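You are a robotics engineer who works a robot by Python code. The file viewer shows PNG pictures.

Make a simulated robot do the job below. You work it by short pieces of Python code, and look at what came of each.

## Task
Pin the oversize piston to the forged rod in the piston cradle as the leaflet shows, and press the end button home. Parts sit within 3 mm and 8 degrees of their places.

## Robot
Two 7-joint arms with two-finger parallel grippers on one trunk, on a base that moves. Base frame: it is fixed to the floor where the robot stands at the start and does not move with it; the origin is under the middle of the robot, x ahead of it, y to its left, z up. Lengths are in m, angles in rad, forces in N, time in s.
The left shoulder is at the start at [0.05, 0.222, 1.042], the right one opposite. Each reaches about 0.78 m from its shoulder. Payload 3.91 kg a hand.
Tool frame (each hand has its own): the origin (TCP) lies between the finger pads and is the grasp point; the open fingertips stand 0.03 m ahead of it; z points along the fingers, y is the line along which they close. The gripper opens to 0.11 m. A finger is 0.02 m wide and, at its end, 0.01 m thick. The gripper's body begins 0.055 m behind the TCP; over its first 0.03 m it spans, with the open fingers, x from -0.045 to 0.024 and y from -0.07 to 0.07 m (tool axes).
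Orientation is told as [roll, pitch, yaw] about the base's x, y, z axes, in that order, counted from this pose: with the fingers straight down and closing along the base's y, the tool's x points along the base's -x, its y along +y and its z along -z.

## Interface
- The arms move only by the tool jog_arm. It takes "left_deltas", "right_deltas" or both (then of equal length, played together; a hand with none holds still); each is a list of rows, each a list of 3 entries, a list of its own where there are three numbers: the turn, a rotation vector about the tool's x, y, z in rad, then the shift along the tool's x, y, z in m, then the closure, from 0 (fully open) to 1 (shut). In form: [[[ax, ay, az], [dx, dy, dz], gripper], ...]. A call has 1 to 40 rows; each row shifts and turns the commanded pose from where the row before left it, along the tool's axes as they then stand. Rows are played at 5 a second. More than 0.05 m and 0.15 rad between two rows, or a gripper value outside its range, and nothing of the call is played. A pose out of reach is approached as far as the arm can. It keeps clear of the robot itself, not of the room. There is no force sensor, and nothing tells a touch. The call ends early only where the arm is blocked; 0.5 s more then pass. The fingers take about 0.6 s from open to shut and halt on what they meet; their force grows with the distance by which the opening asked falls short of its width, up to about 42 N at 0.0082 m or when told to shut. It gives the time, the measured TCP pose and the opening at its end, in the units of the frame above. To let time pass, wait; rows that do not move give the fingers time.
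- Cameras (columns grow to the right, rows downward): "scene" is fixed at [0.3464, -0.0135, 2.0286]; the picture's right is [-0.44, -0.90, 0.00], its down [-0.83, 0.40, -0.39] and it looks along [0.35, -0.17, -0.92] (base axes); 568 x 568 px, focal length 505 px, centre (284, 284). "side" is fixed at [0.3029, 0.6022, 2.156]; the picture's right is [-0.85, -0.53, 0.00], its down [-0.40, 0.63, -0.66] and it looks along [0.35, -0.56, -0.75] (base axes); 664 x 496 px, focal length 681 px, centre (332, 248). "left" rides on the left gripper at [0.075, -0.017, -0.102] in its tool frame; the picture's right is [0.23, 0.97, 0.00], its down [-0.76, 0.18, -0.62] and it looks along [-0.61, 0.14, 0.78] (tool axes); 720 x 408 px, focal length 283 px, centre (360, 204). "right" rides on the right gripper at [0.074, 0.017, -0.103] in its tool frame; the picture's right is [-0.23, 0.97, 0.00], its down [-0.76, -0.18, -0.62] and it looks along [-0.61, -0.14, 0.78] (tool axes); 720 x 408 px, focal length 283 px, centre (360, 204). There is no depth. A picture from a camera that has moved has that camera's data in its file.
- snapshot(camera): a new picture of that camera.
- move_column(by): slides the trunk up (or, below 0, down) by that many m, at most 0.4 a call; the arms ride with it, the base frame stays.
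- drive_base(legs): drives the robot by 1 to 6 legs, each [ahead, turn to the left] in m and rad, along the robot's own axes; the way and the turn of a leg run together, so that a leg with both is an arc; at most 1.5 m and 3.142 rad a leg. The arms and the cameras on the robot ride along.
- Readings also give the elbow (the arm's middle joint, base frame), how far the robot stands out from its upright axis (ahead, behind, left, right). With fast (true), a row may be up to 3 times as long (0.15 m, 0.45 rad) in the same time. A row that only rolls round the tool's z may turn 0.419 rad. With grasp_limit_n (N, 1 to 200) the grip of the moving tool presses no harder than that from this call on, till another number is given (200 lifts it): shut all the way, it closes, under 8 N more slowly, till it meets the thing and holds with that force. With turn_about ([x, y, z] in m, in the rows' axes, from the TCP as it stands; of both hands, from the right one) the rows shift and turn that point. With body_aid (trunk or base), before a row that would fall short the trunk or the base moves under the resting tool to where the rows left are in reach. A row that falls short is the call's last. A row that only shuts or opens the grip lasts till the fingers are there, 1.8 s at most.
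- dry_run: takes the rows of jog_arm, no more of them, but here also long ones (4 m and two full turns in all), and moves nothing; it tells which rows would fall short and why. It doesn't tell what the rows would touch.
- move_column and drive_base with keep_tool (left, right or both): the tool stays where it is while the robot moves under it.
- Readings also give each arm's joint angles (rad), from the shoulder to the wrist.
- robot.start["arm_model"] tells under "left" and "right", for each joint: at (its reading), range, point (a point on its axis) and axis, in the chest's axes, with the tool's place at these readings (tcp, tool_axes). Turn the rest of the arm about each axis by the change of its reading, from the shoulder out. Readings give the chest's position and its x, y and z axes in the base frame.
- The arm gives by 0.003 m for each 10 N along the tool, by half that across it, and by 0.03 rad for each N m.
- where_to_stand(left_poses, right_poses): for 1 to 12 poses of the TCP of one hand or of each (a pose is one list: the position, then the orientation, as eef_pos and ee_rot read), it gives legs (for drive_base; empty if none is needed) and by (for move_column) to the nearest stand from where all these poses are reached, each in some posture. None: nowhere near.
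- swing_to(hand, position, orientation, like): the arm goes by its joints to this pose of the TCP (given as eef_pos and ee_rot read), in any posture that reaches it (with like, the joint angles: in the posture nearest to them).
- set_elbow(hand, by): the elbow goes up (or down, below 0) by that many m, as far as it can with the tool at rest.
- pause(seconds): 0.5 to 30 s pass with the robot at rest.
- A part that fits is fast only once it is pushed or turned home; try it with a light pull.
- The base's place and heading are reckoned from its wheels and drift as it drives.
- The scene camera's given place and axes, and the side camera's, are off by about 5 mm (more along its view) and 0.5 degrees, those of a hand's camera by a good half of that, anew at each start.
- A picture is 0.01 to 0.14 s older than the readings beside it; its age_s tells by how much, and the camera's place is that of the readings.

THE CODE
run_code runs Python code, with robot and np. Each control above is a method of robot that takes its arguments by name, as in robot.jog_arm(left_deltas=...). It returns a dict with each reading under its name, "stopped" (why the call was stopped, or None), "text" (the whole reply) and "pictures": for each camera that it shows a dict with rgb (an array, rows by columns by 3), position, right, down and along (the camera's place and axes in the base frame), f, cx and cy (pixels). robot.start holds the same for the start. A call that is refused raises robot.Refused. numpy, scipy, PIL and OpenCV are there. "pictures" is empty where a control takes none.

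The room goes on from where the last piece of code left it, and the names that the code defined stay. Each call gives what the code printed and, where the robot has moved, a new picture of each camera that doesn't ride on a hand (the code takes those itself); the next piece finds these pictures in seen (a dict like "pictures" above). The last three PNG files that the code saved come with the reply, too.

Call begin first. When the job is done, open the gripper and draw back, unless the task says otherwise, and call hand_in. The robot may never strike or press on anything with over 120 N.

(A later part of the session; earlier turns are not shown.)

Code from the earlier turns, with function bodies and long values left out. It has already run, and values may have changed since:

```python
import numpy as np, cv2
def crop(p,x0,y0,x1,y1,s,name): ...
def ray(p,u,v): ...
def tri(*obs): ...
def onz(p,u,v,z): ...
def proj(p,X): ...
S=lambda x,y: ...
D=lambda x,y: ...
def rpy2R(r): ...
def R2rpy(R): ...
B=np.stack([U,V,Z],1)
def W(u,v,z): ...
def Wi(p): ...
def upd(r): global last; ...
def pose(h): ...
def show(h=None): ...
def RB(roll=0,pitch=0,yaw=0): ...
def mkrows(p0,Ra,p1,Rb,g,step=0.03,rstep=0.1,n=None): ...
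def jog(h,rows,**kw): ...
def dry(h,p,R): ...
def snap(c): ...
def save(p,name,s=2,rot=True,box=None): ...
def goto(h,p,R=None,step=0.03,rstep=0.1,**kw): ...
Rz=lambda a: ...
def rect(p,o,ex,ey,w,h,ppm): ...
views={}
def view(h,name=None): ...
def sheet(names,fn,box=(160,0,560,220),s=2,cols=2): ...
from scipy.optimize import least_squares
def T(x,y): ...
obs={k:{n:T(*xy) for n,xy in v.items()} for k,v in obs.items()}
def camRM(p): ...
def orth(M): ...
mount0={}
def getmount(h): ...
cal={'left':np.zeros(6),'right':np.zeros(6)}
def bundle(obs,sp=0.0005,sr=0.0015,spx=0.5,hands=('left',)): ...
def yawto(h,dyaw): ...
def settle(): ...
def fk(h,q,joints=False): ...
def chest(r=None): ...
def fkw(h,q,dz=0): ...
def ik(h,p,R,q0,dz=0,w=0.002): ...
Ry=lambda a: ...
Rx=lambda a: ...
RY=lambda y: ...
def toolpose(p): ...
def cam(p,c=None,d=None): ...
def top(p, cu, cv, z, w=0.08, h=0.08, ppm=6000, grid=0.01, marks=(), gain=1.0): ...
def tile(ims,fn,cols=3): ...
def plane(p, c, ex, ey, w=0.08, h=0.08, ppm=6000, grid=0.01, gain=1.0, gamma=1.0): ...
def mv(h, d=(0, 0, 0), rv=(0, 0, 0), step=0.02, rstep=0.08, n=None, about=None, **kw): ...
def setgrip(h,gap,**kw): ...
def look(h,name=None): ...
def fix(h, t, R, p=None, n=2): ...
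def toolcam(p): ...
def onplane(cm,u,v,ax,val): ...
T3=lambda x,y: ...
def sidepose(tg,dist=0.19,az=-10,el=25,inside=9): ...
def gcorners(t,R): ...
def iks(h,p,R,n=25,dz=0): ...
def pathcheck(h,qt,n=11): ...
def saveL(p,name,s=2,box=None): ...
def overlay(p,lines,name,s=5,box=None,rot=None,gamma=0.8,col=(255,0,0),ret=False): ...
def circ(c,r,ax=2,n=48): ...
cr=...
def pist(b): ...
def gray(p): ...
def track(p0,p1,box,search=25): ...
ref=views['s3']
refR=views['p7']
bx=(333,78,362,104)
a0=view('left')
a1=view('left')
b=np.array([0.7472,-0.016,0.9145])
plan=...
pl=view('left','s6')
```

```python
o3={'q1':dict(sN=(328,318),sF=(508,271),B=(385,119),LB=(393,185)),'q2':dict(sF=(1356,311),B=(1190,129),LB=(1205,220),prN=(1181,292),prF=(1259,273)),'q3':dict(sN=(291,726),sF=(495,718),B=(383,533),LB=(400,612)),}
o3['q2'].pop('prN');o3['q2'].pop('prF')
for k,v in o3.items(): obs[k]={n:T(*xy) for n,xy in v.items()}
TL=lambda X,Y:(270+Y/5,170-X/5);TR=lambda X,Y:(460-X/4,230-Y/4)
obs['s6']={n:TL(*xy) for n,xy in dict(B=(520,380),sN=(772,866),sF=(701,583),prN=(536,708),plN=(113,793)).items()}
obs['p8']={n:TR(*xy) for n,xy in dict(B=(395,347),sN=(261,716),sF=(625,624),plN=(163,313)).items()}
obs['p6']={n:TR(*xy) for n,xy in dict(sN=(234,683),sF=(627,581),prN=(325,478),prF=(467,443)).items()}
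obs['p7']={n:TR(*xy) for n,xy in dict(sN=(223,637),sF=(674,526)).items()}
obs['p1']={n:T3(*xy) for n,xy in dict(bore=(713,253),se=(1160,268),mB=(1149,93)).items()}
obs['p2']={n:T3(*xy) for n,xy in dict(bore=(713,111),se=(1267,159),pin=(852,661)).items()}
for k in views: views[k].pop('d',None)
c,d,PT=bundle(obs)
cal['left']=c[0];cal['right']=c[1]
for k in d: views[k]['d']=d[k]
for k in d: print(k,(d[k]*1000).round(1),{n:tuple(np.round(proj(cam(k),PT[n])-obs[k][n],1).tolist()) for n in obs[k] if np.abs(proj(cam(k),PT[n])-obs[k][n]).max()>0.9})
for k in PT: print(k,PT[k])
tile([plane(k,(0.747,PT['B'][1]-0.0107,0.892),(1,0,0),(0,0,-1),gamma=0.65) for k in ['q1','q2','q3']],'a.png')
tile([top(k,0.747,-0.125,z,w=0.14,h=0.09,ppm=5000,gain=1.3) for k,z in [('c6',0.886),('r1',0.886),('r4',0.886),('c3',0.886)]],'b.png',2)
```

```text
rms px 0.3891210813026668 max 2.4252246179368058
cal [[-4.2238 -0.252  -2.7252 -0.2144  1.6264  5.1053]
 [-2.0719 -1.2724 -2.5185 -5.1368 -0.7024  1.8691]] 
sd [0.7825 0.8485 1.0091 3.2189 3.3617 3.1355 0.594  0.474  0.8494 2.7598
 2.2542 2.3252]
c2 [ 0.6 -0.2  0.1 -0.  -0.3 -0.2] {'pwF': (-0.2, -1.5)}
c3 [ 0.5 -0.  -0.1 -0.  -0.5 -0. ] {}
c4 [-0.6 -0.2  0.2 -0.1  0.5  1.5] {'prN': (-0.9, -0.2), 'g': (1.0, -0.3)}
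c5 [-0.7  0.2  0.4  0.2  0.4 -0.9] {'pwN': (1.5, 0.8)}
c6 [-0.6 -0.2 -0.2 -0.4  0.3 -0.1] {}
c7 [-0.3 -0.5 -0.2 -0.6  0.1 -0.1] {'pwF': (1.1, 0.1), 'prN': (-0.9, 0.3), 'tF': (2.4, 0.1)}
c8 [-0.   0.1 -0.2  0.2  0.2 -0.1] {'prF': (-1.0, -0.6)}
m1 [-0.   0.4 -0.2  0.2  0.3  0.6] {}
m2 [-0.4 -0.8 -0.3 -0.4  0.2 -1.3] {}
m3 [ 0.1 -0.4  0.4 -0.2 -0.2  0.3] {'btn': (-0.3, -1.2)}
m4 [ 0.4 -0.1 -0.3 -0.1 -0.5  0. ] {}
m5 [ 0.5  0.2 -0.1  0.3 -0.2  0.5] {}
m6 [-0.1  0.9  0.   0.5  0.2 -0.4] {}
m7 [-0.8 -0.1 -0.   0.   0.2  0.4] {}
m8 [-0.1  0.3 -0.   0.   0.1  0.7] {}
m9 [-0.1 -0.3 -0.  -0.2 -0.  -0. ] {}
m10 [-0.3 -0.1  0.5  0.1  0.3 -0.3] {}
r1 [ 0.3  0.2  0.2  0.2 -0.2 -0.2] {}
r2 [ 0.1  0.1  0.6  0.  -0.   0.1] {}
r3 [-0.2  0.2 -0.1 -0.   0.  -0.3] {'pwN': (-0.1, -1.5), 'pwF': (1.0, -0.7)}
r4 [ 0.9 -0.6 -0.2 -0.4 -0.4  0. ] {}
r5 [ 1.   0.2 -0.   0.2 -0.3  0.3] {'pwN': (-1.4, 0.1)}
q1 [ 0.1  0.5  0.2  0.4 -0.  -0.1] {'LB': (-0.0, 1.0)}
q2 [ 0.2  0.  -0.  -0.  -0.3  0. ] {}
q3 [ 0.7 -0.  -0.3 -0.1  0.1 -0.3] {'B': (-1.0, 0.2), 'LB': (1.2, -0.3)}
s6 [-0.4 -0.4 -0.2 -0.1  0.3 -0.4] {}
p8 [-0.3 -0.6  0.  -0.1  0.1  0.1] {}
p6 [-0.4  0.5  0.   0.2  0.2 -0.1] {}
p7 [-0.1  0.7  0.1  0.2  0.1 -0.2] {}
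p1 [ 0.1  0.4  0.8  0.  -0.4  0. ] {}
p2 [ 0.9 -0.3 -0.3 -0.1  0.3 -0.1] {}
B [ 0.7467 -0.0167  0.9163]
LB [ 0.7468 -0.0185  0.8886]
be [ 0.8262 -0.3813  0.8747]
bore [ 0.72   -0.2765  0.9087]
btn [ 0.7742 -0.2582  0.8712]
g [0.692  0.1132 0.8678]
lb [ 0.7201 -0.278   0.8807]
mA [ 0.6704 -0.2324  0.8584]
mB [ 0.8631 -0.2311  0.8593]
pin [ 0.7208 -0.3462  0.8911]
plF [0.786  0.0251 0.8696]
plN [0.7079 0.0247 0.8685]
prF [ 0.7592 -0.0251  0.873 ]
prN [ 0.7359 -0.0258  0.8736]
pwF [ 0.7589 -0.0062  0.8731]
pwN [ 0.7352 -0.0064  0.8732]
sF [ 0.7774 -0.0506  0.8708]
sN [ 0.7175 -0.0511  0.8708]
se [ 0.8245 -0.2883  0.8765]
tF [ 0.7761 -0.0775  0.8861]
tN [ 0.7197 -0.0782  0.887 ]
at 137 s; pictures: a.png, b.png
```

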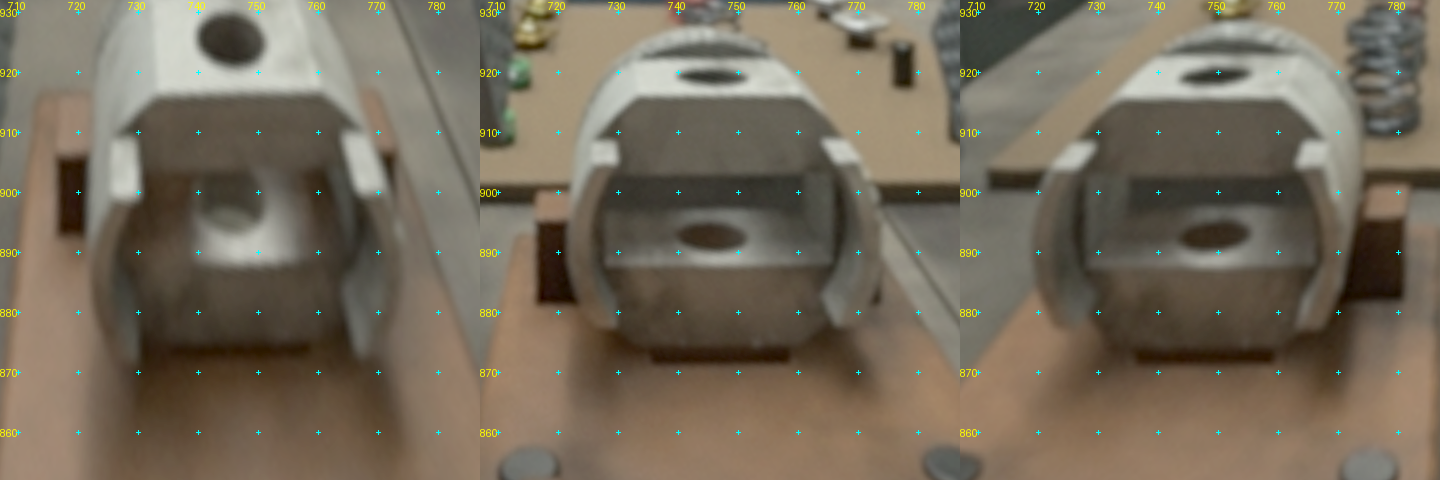

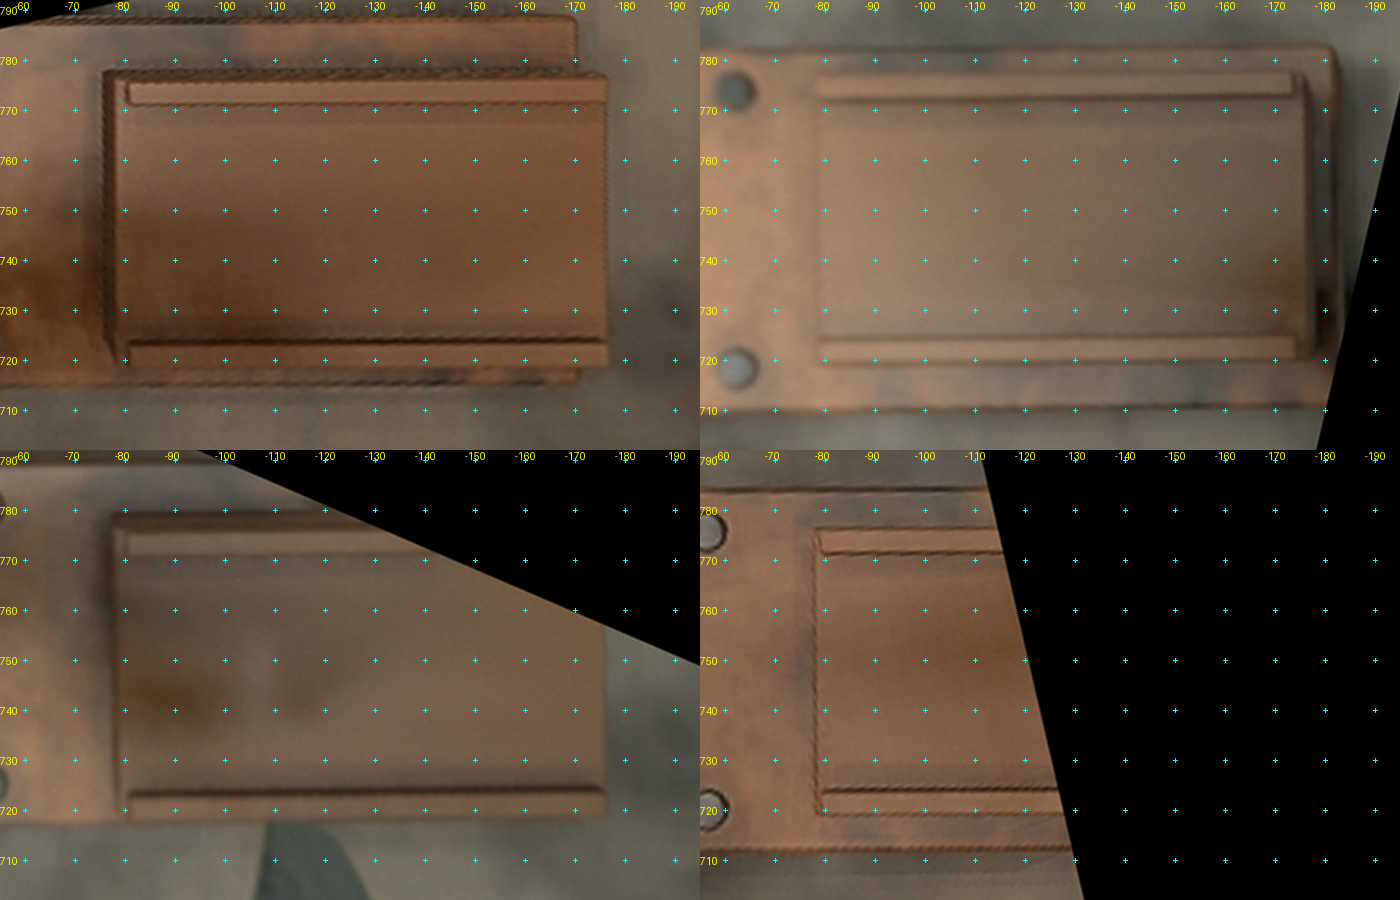

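```python
goto('right',W(0.77,-0.25,0.99),RY(90),rstep=0.12)
plan=[('n1',(0.80,-0.385,0.925),RY(90)@Ry(-0.75)),(None,(0.78,-0.33,0.98),RY(90)),(None,(0.78,-0.29,0.98),RY(180)),(None,(0.79,-0.27,0.98),RY(260)),('n2',(0.80,-0.275,0.925),RY(270)@Ry(-0.75)),('n3',(0.745,-0.31,0.935),RY(270)@Ry(-0.65)),('n4',(0.795,-0.30,0.93),RY(315)@Ry(-0.7))]
for n,t,R in plan:
    tt=np.array(t);Rb=B.T@R;print('cam',tt+Rb@mount0['right'][0],'tip',tt+Rb[:,2]*0.03,'wrist',tt-Rb[:,2]*0.19)
    goto('right',W(*t),R,rstep=0.13,step=0.02)
    if n: p=look('right',n);print(p['q'])
sheet(['n1','n2','n3','n4'],'a.png')
```

```text
cam [ 0.7821 -0.5083  0.9489] tip [ 0.8    -0.3646  0.903 ] wrist [ 0.8    -0.5145  1.064 ]
OFF right [-0.0039  0.0227  0.0097] 0.125 ['right hand out of reach, approached as far as the arm can: row 7 (row 7: the arm is stretched; short by 0.007 m and 0.035 rad)']
n1 right tcp [ 0.7959 -0.363   0.9348] rpy [-0.0022 -0.6232  1.5721] gap 0.0678
[ 1.426  0.546 -1.192  0.213 -1.302  1.717  1.257]
cam [ 0.7621 -0.4039  1.0815] tip [ 0.78 -0.33  0.95] wrist [ 0.78 -0.33  1.17]
cam [ 0.8539 -0.3079  1.0815] tip [ 0.78 -0.29  0.95] wrist [ 0.78 -0.29  1.17]
cam [ 0.8204 -0.2003  1.0815] tip [ 0.79 -0.27  0.95] wrist [ 0.79 -0.27  1.17]
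cam [ 0.8179 -0.1517  0.9489] tip [ 0.8    -0.2954  0.903 ] wrist [ 0.8    -0.1455  1.064 ]
n2 right tcp [ 0.7991 -0.2761  0.9257] rpy [ 0.0041 -0.7518 -1.5816] gap 0.0678
[ 1.531  0.304 -1.817  0.918 -2.053  1.791 -0.949]
cam [ 0.7629 -0.1898  0.9711] tip [ 0.745  -0.3282  0.9111] wrist [ 0.745  -0.195   1.0863]
n3 right tcp [ 0.7444 -0.3116  0.9338] rpy [-0.0074 -0.6531 -1.5618] gap 0.0678
[ 1.576  0.606 -1.777  1.354 -1.998  1.826 -0.843]
cam [ 0.7214 -0.2012  0.96  ] tip [ 0.8087 -0.3137  0.9071] wrist [ 0.7084 -0.2134  1.0753]
n4 right tcp [ 0.7951 -0.3012  0.9303] rpy [ 0.0083 -0.6972 -0.7879] gap 0.0678
[ 1.62   0.728 -1.873  1.553 -2.241  1.382 -1.367]
at 155 s; pictures: scene, side, a.png
```

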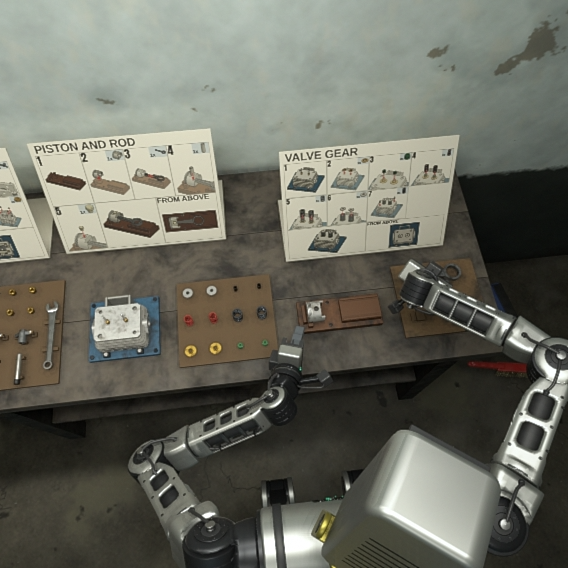

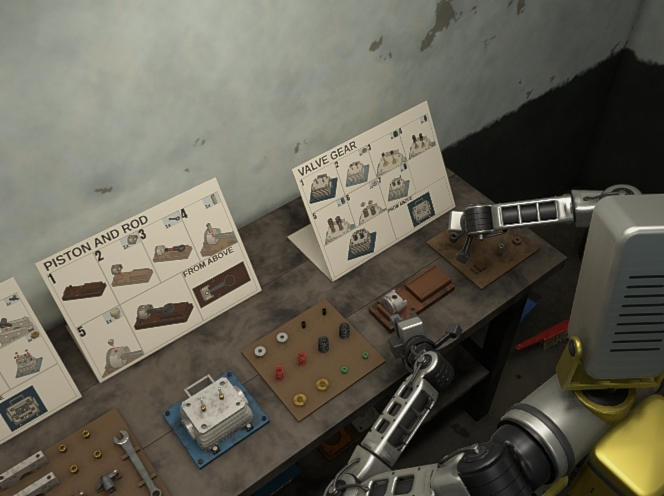

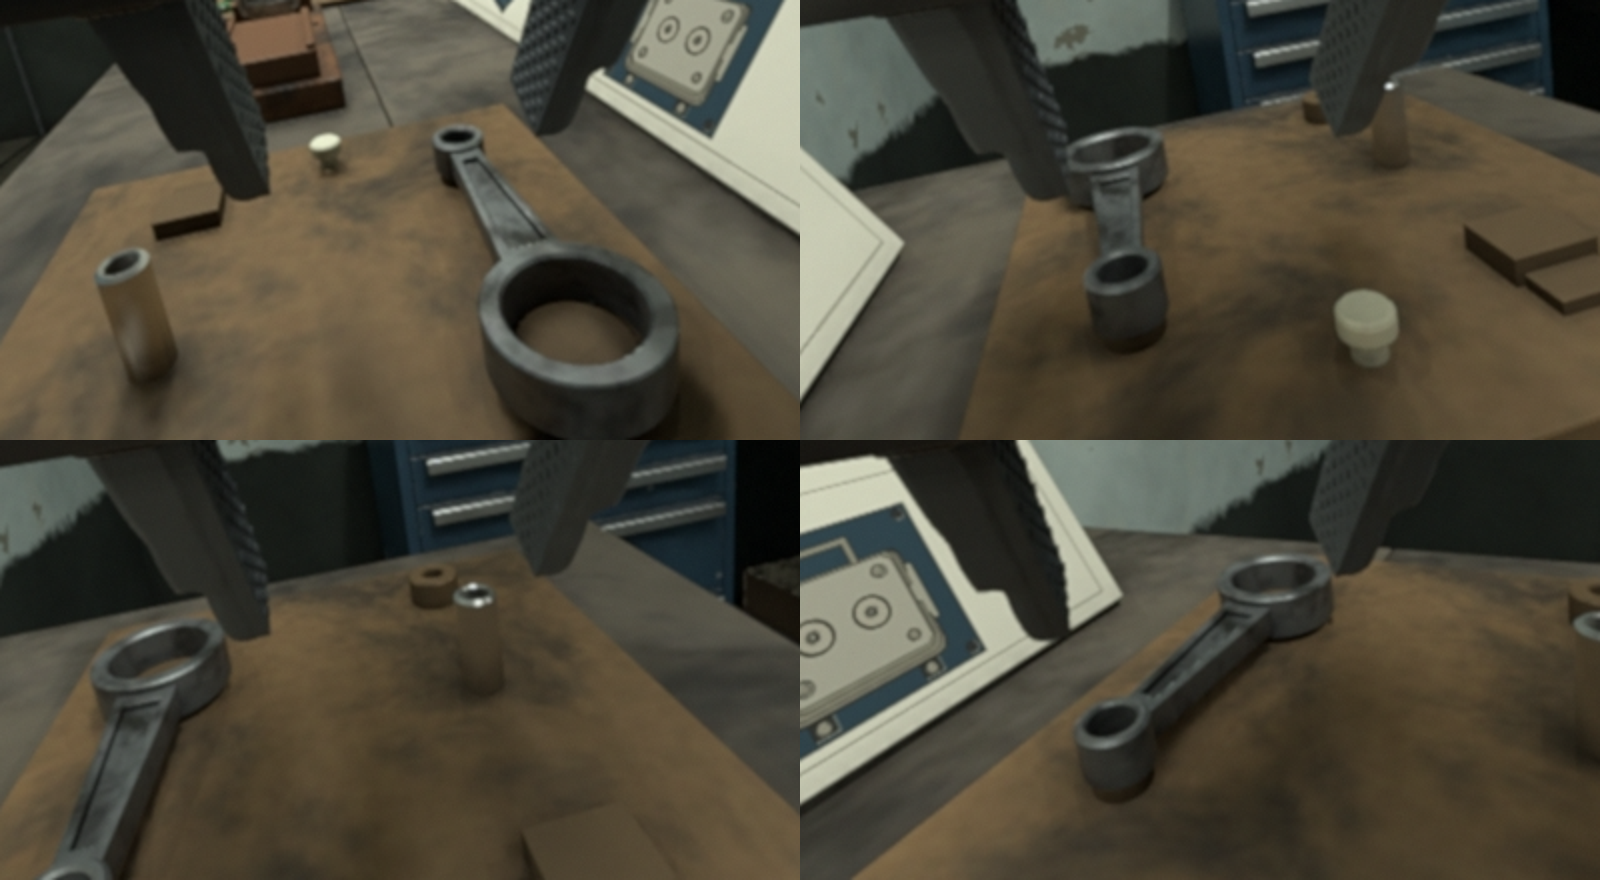

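```python
def refine(p,o,sp=0.0007,sr=0.002,spx=0.5):
    if isinstance(p,str): p=views[p]
    X=np.array([PT[n] if isinstance(n,str) else n for n in o]);uv=np.array(list(o.values()))
    s=least_squares(lambda dd:np.concatenate([((proj(cam(p,d=dd),X)-uv)/spx).ravel(),dd[:3]/sp,dd[3:]/sr]),np.zeros(6),x_scale=0.001)
    p['d']=s.x;print('d',(s.x*1000).round(2),'res',(s.fun[:-6]*spx).round(1));return p
o4={'n1':dict(se=(459,135),btn=(325,143),pin=(123,264),mB=(502,104),mA=(94,188)),'n2':dict(se=(1122,268),btn=(1365,304)),'n3':dict(pin=(474,595)),'n4':dict(se=(1112,718))}
for k,v in o4.items(): obs[k]={n:T(*xy) for n,xy in v.items()};refine(k,obs[k])
tile([plane('n2',(0.8245,-0.2883+0.0097,0.868),(-1,0,0),(0,0,-1),w=0.06,h=0.06,ppm=8000,gamma=0.6,grid=0.005),
plane('n1',(0.8262,-0.3813-0.0215,0.868),(1,0,0),(0,0,-1),w=0.06,h=0.06,ppm=8000,gamma=0.6,grid=0.005),
plane('n2',(0.8262,-0.3813,0.868),(-1,0,0),(0,0,-1),w=0.06,h=0.06,ppm=8000,gamma=0.6,grid=0.005),
plane('n2',(0.7742,-0.2582,0.868),(-1,0,0),(0,0,-1),w=0.04,h=0.04,ppm=12000,gamma=0.8,grid=0.005),
plane('n3',(0.7208,-0.3462,0.875),(-1,0,0),(0,0,-1),w=0.06,h=0.06,ppm=8000,gamma=0.6,grid=0.005),
plane('n1',(0.7208,-0.3462,0.875),(1,0,0),(0,0,-1),w=0.06,h=0.06,ppm=8000,gamma=0.6,grid=0.005)],'a.png')
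se=np.array([0.8245,-0.2883]);be=np.array([0.8262,-0.3813])
rodl=[circ([*se,0.8765],0.0097),circ([*se,0.8765],0.0064),circ([*se,0.8625],0.0097),circ([*be,0.877],0.0215),circ([*be,0.877],0.0165),circ([*be,0.860],0.0215)]
tile([overlay(k,rodl,None,s=4,gamma=0.6) for k in ['n1','n4','n2']],'b.png',3)
```

```text
d [-0.35  1.14 -0.01  0.5  -1.76 -0.86] res [ 1.  -0.6  0.1  0.8  0.   0.1 -0.2  0.5 -0.9 -0.6]
d [-0.45 -0.05 -0.01 -0.65 -1.05 -1.08] res [-0.3  0.9  0.1 -0.7]
d [ 0.14 -0.29  0.49 -0.24  0.04  0.1 ] res [0.1 0.2]
d [ 0.22  0.21  0.06  0.1  -0.11  0.03] res [0.1 0. ]
at 155 s; pictures: a.png, b.png
```

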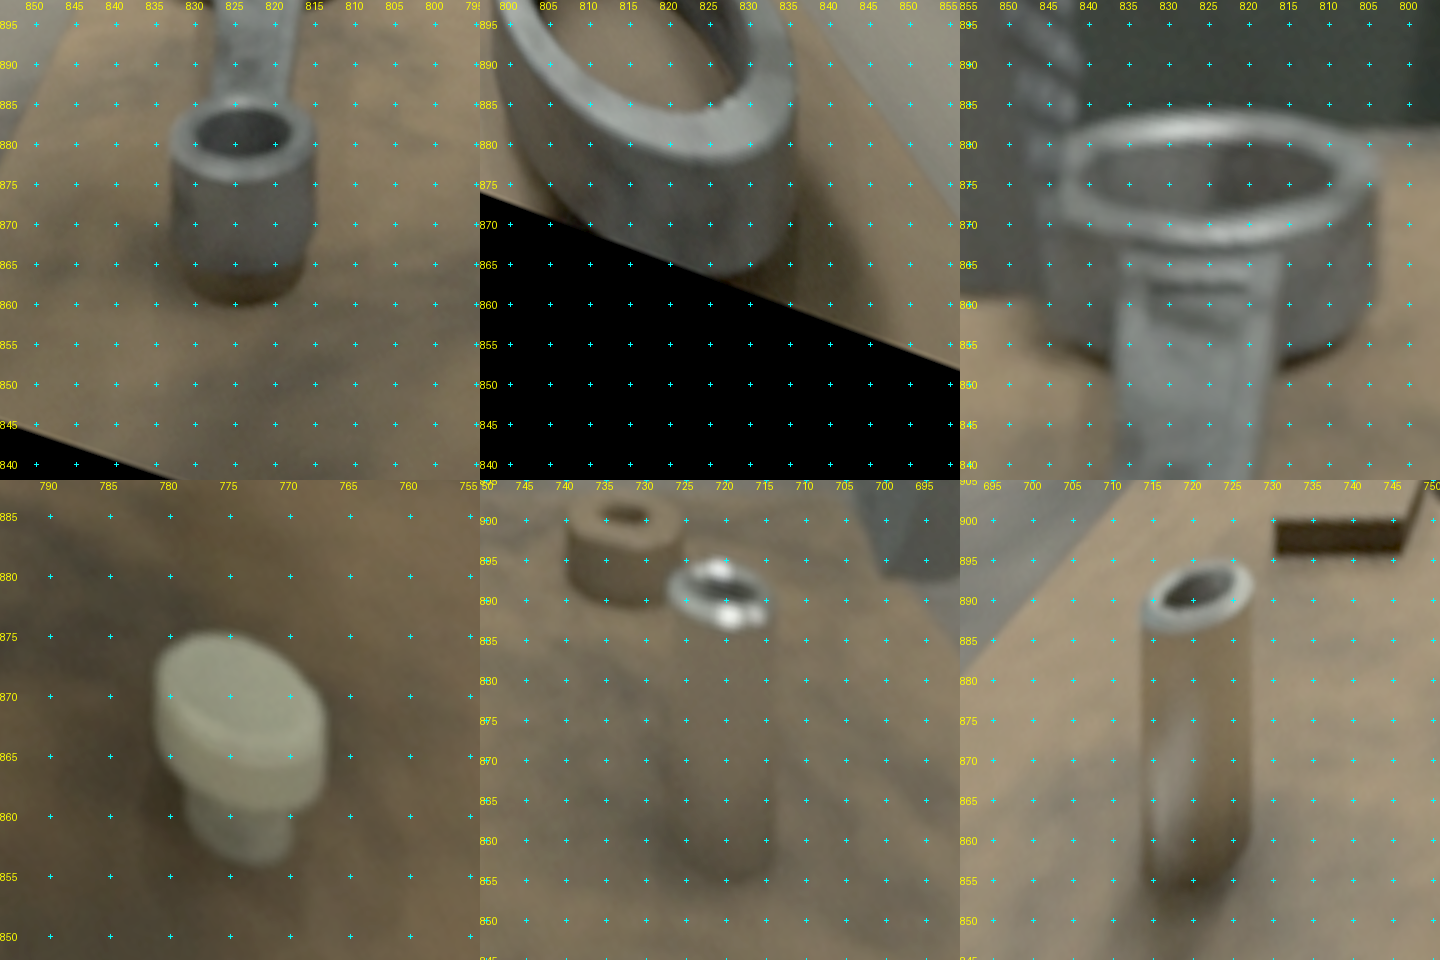

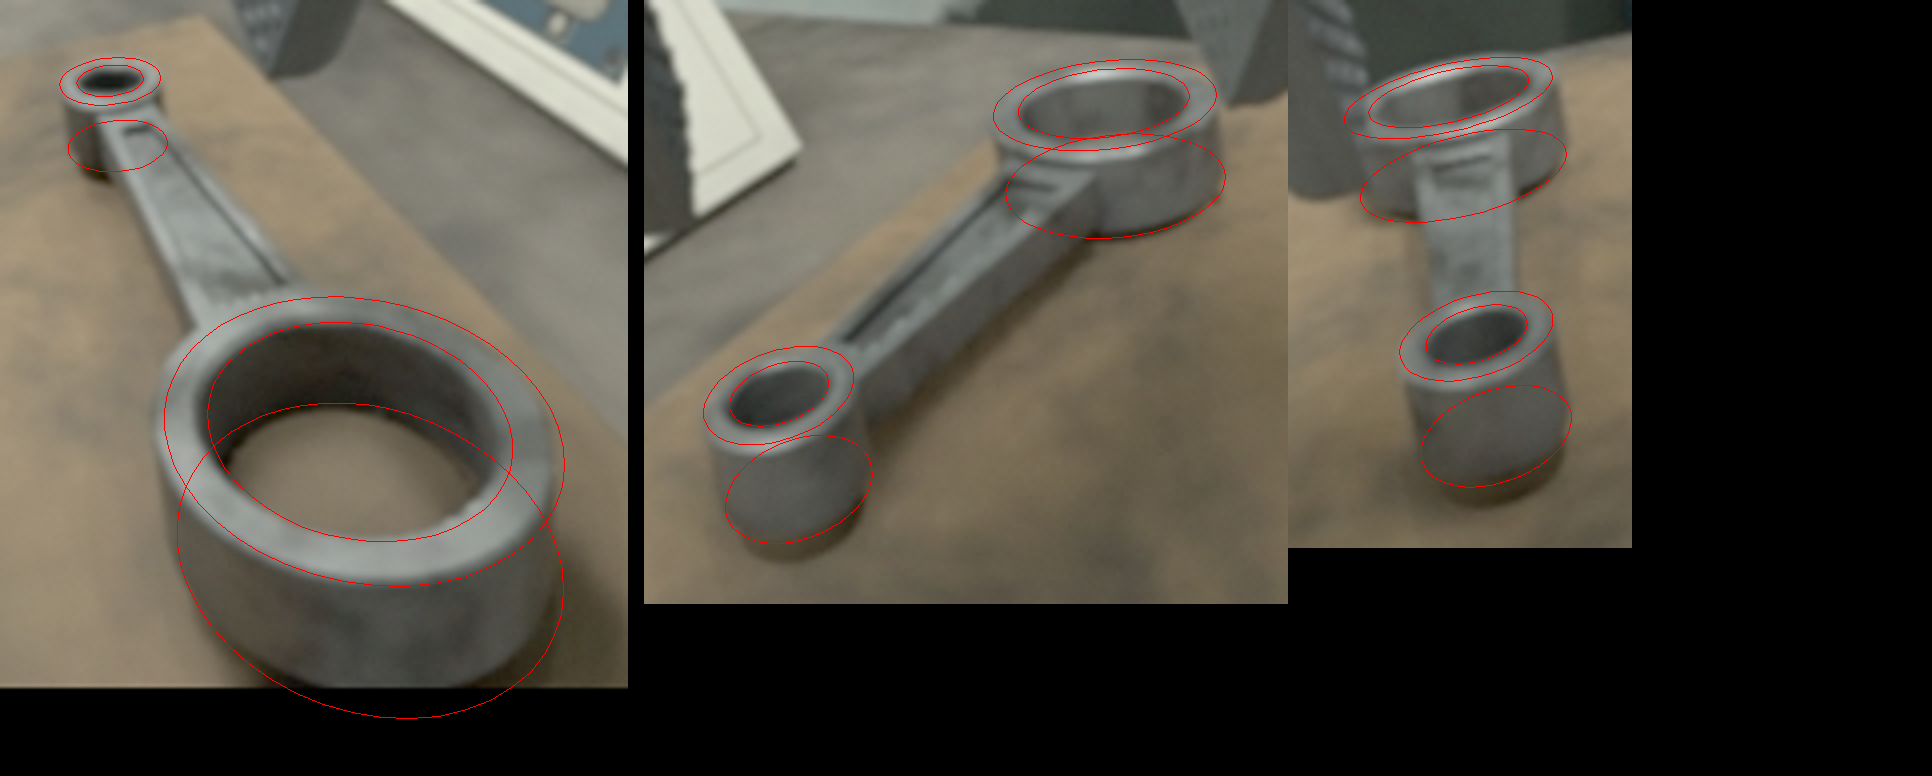

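```python
Rr=RB(0,0,np.radians(270)+0.018)
goto('right',W(0.80,-0.31,0.97),RY(290),rstep=0.12)
setgrip('right',0.034)
goto('right',W(0.8256,-0.3483,0.93),Rr,step=0.02)
p=look('right','g1');print(p['q'])
top('g1',0.825,-0.33,0.8762,w=0.15,h=0.07,ppm=8000,gain=1.4,marks=[(0.8245,-0.2883,0.0064),(0.8262,-0.3813,0.0165)]).save('b.png')
save(p,'a.png',3,box=(130,0,600,230))
```

```text
g1 right tcp [ 0.8251 -0.3482  0.9295] rpy [ 0.      0.0036 -1.5511] gap 0.0343
[ 1.527  0.515 -1.592  0.581 -1.552  1.515 -1.517]
at 159 s; pictures: scene, side, b.png, a.png
```

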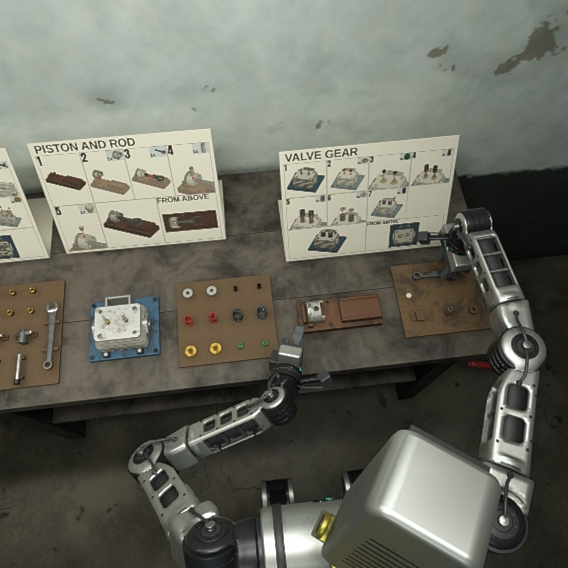

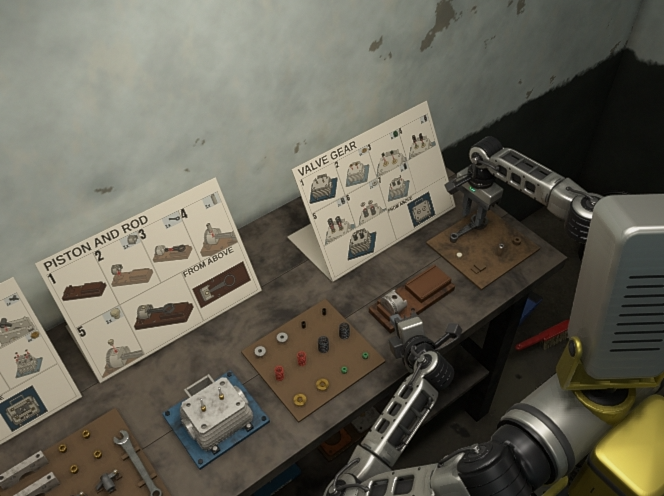

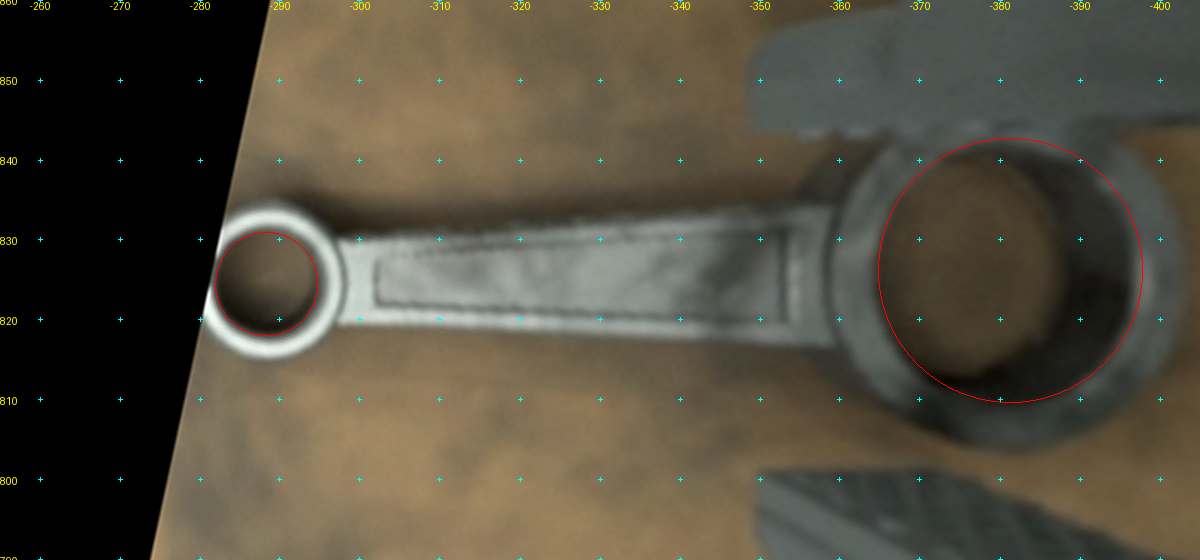

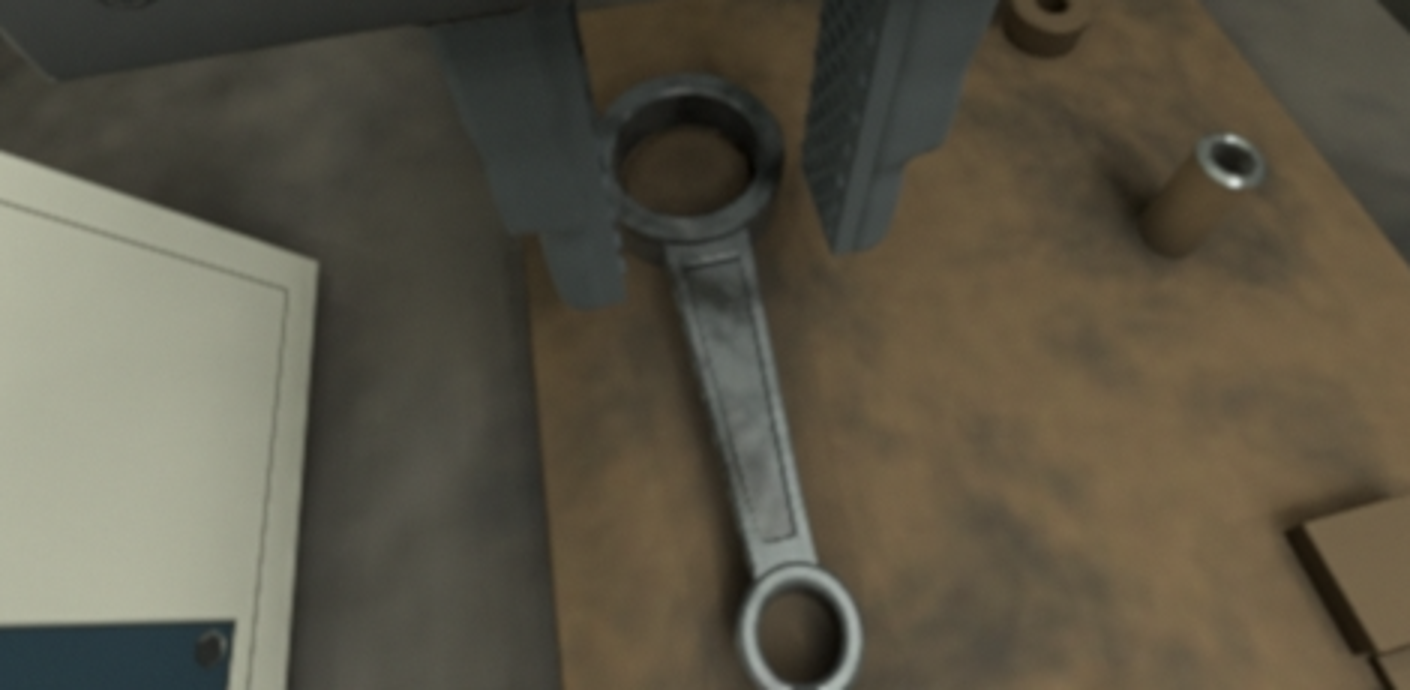

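```python
mv('right',(0.0003,0.004,-0.02),(0,0,-0.001),step=0.008)
setgrip('right',0.028)
mv('right',(0,0,-0.0155),step=0.005)
p=look('right','g2')
top('g2',0.825,-0.33,0.8762,w=0.15,h=0.07,ppm=8000,gain=1.4,marks=[(0.8245,-0.2883,0.0064),(0.8262,-0.3813,0.0165)]).save('b.png')
save(p,'a.png',3,box=(130,0,600,230))
```

```text
g2 right tcp [ 0.8272 -0.345   0.8927] rpy [ 0.0004  0.0044 -1.5593] gap 0.0283
at 163 s; pictures: scene, side, b.png, a.png
```

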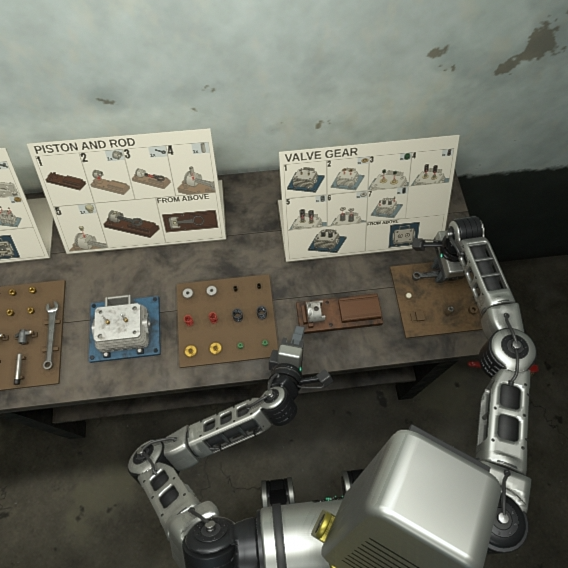

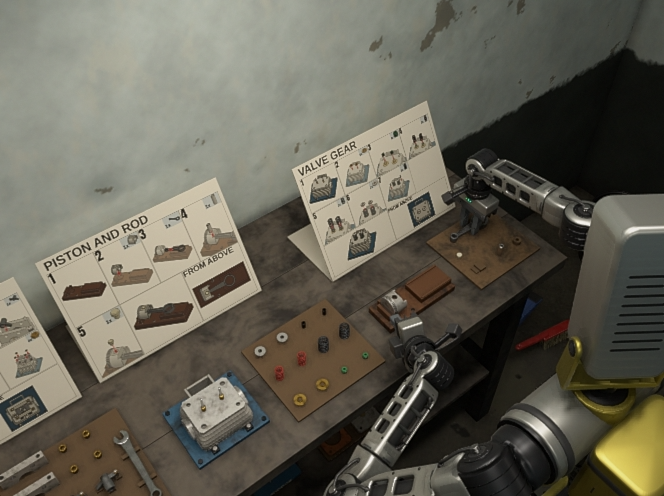

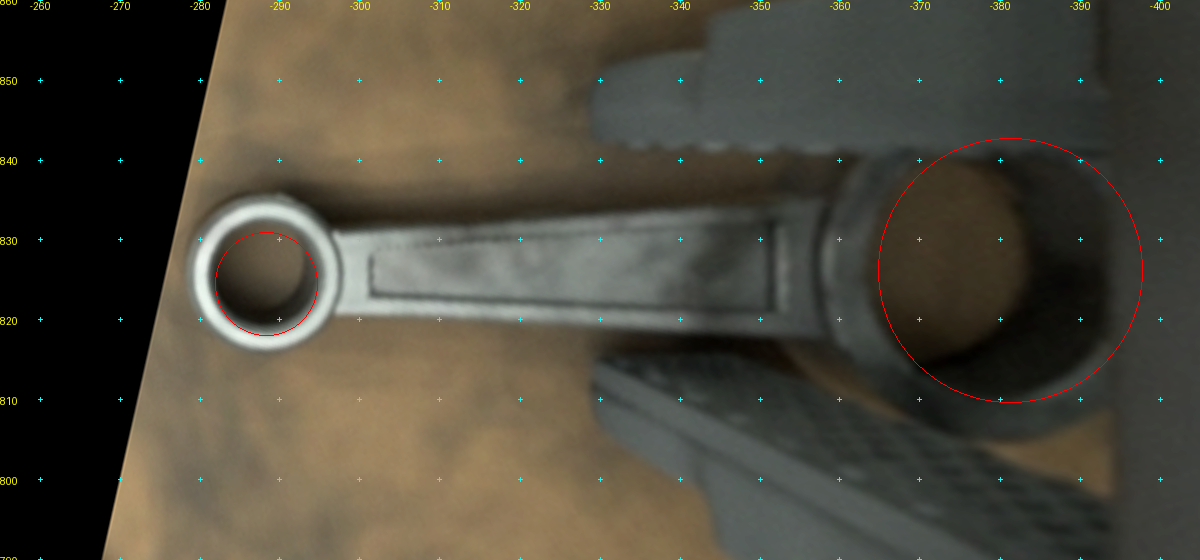

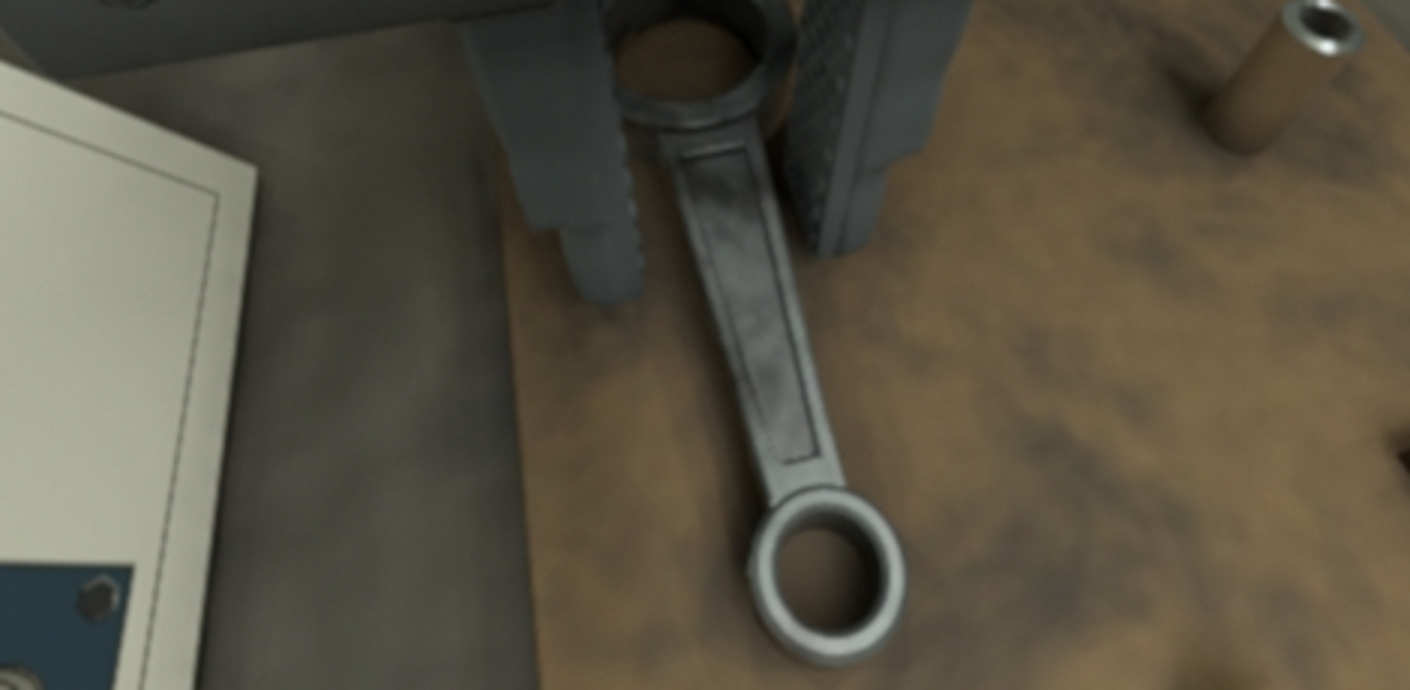

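```python
mv('right',(-0.0007,0,0),(0,0,0.004),n=1)
setgrip('right',0.020)
setgrip('right',0.0,grasp_limit_n=35)
p=look('right','g3')
mv('right',(0,0,0.025),step=0.005)
p=look('right','g4')
sheet(['g2','g3','g4'],'a.png',box=(270,0,440,230),s=3,cols=3)
print(track(views['g3'],views['g4'],(295,8,355,70),8),track(views['g3'],views['g4'],(345,150,385,215),8))
```

```text
g3 right tcp [ 0.8257 -0.3451  0.8927] rpy [-0.0016  0.0045 -1.551 ] gap 0.0163
g4 right tcp [ 0.8252 -0.346   0.9183] rpy [-0.0013  0.0035 -1.5508] gap 0.0163
[-0.06  0.02  0.94] [ 0.14 -0.14  0.91]
at 167 s; pictures: scene, side, a.png
```

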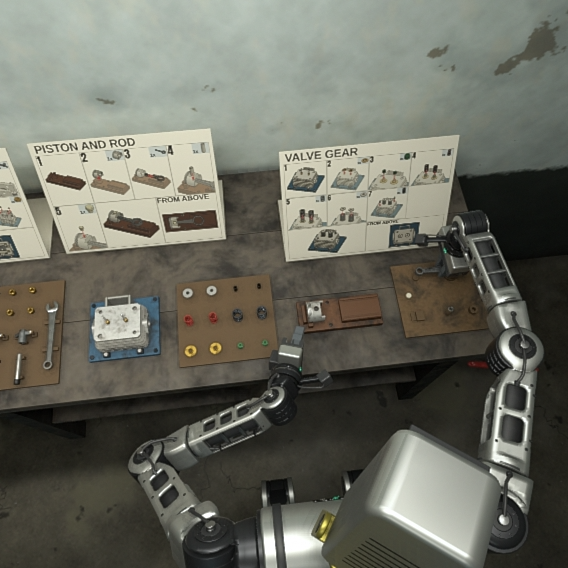

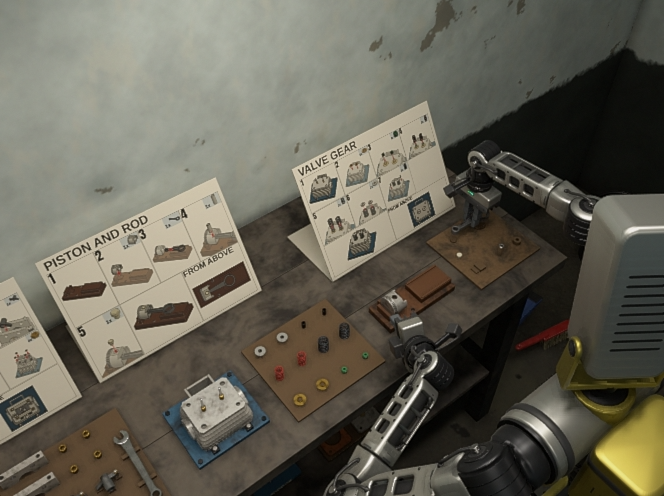

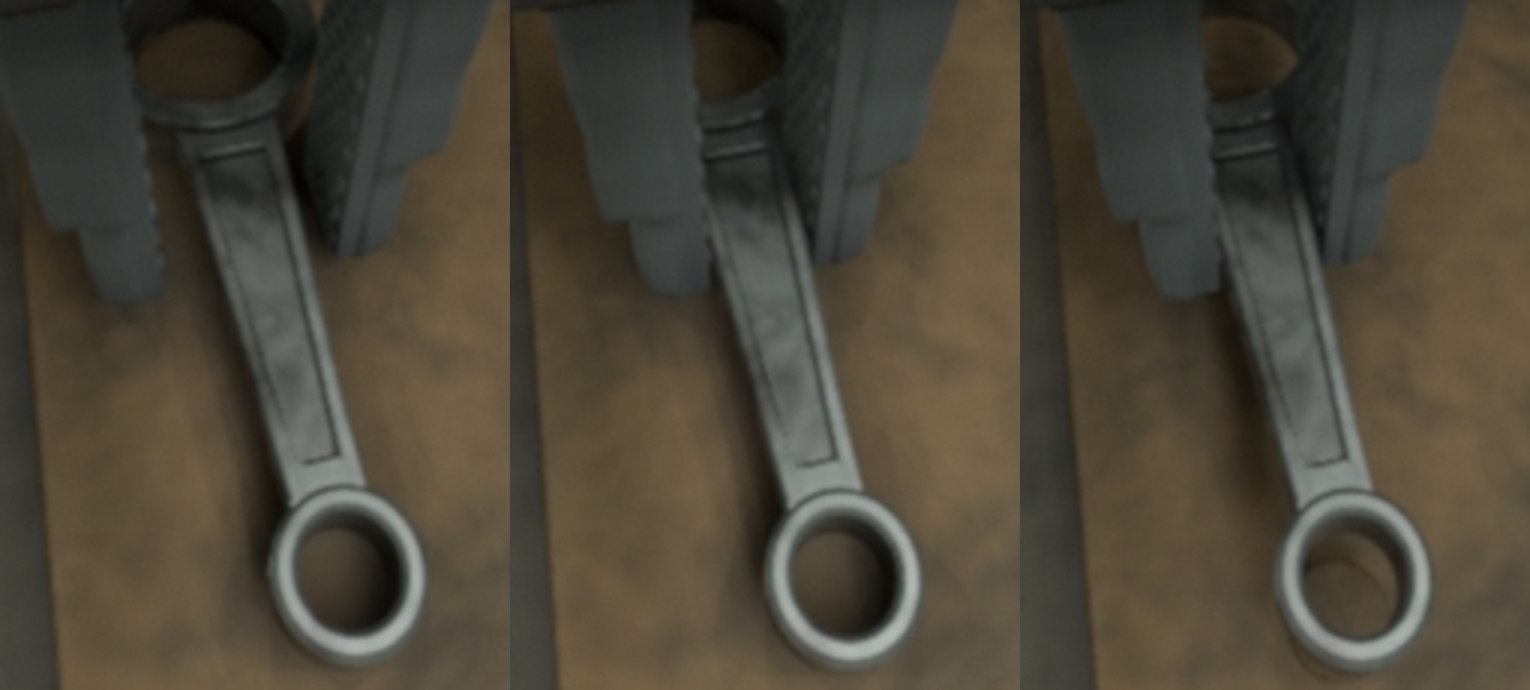

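```python
eye=onplane(toolcam('g4'),328.3,36.7,2,0.0165);print(eye)
yawrod=np.arctan2(-eye[1],eye[0]);print('rod yaw in hand',yawrod)
Rr=RB(-0.0016,0.0045,-np.pi/2+0.008-yawrod)
mv('left',(-0.002,-0.02,0),step=0.01)
goto('right',W(0.8252,-0.346,0.97),step=0.015)
tt=np.array([0.7470,-0.050,0.0])-(B.T@Rr)@eye;tt[2]=0.97;print(tt)
goto('right',W(*tt),Rr,step=0.025)
tt[2]=0.926
goto('right',W(*tt),Rr,step=0.01)
p=look('right','h1');pl=look('left','s7')
def rodlines(p):
    tp,Rt=toolpose(p) if 'd' not in p else (cam(p)['tp'],cam(p)['tR'])
    e=tp+Rt@eye;print('eye top',e)
    return [circ(e,0.0097),circ(e,0.0064),circ(e-[0,0,0.0134],0.0097)]
Bp=PT['B'].copy()
cr=[circ(PT['sN'],0.0042),circ(PT['sF'],0.0042),[PT['plN']],[PT['plF']],[PT['tN'],PT['tF']],circ(Bp,0.0063)]
rl=rodlines(p)
overlay('s7',cr+rl,'b.png',5,box=(290,0,480,190))
overlay('h1',cr+rl,'c.png',4,box=(240,0,440,230))
```

```text
[0.0575 0.0013 0.0165]
rod yaw in hand -0.021781964480962018
[ 0.7475 -0.1075  0.97  ]
h1 right tcp [ 0.7477 -0.1078  0.9249] rpy [ 0.0024 -0.0001 -1.5419] gap 0.0163
s7 left tcp [0.6692 0.0191 0.9379] rpy [-1.1365  0.0701  1.2487] gap 0.0001
eye top [ 0.7473 -0.0503  0.9084]
at 174 s; pictures: scene, side, b.png, c.png
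```

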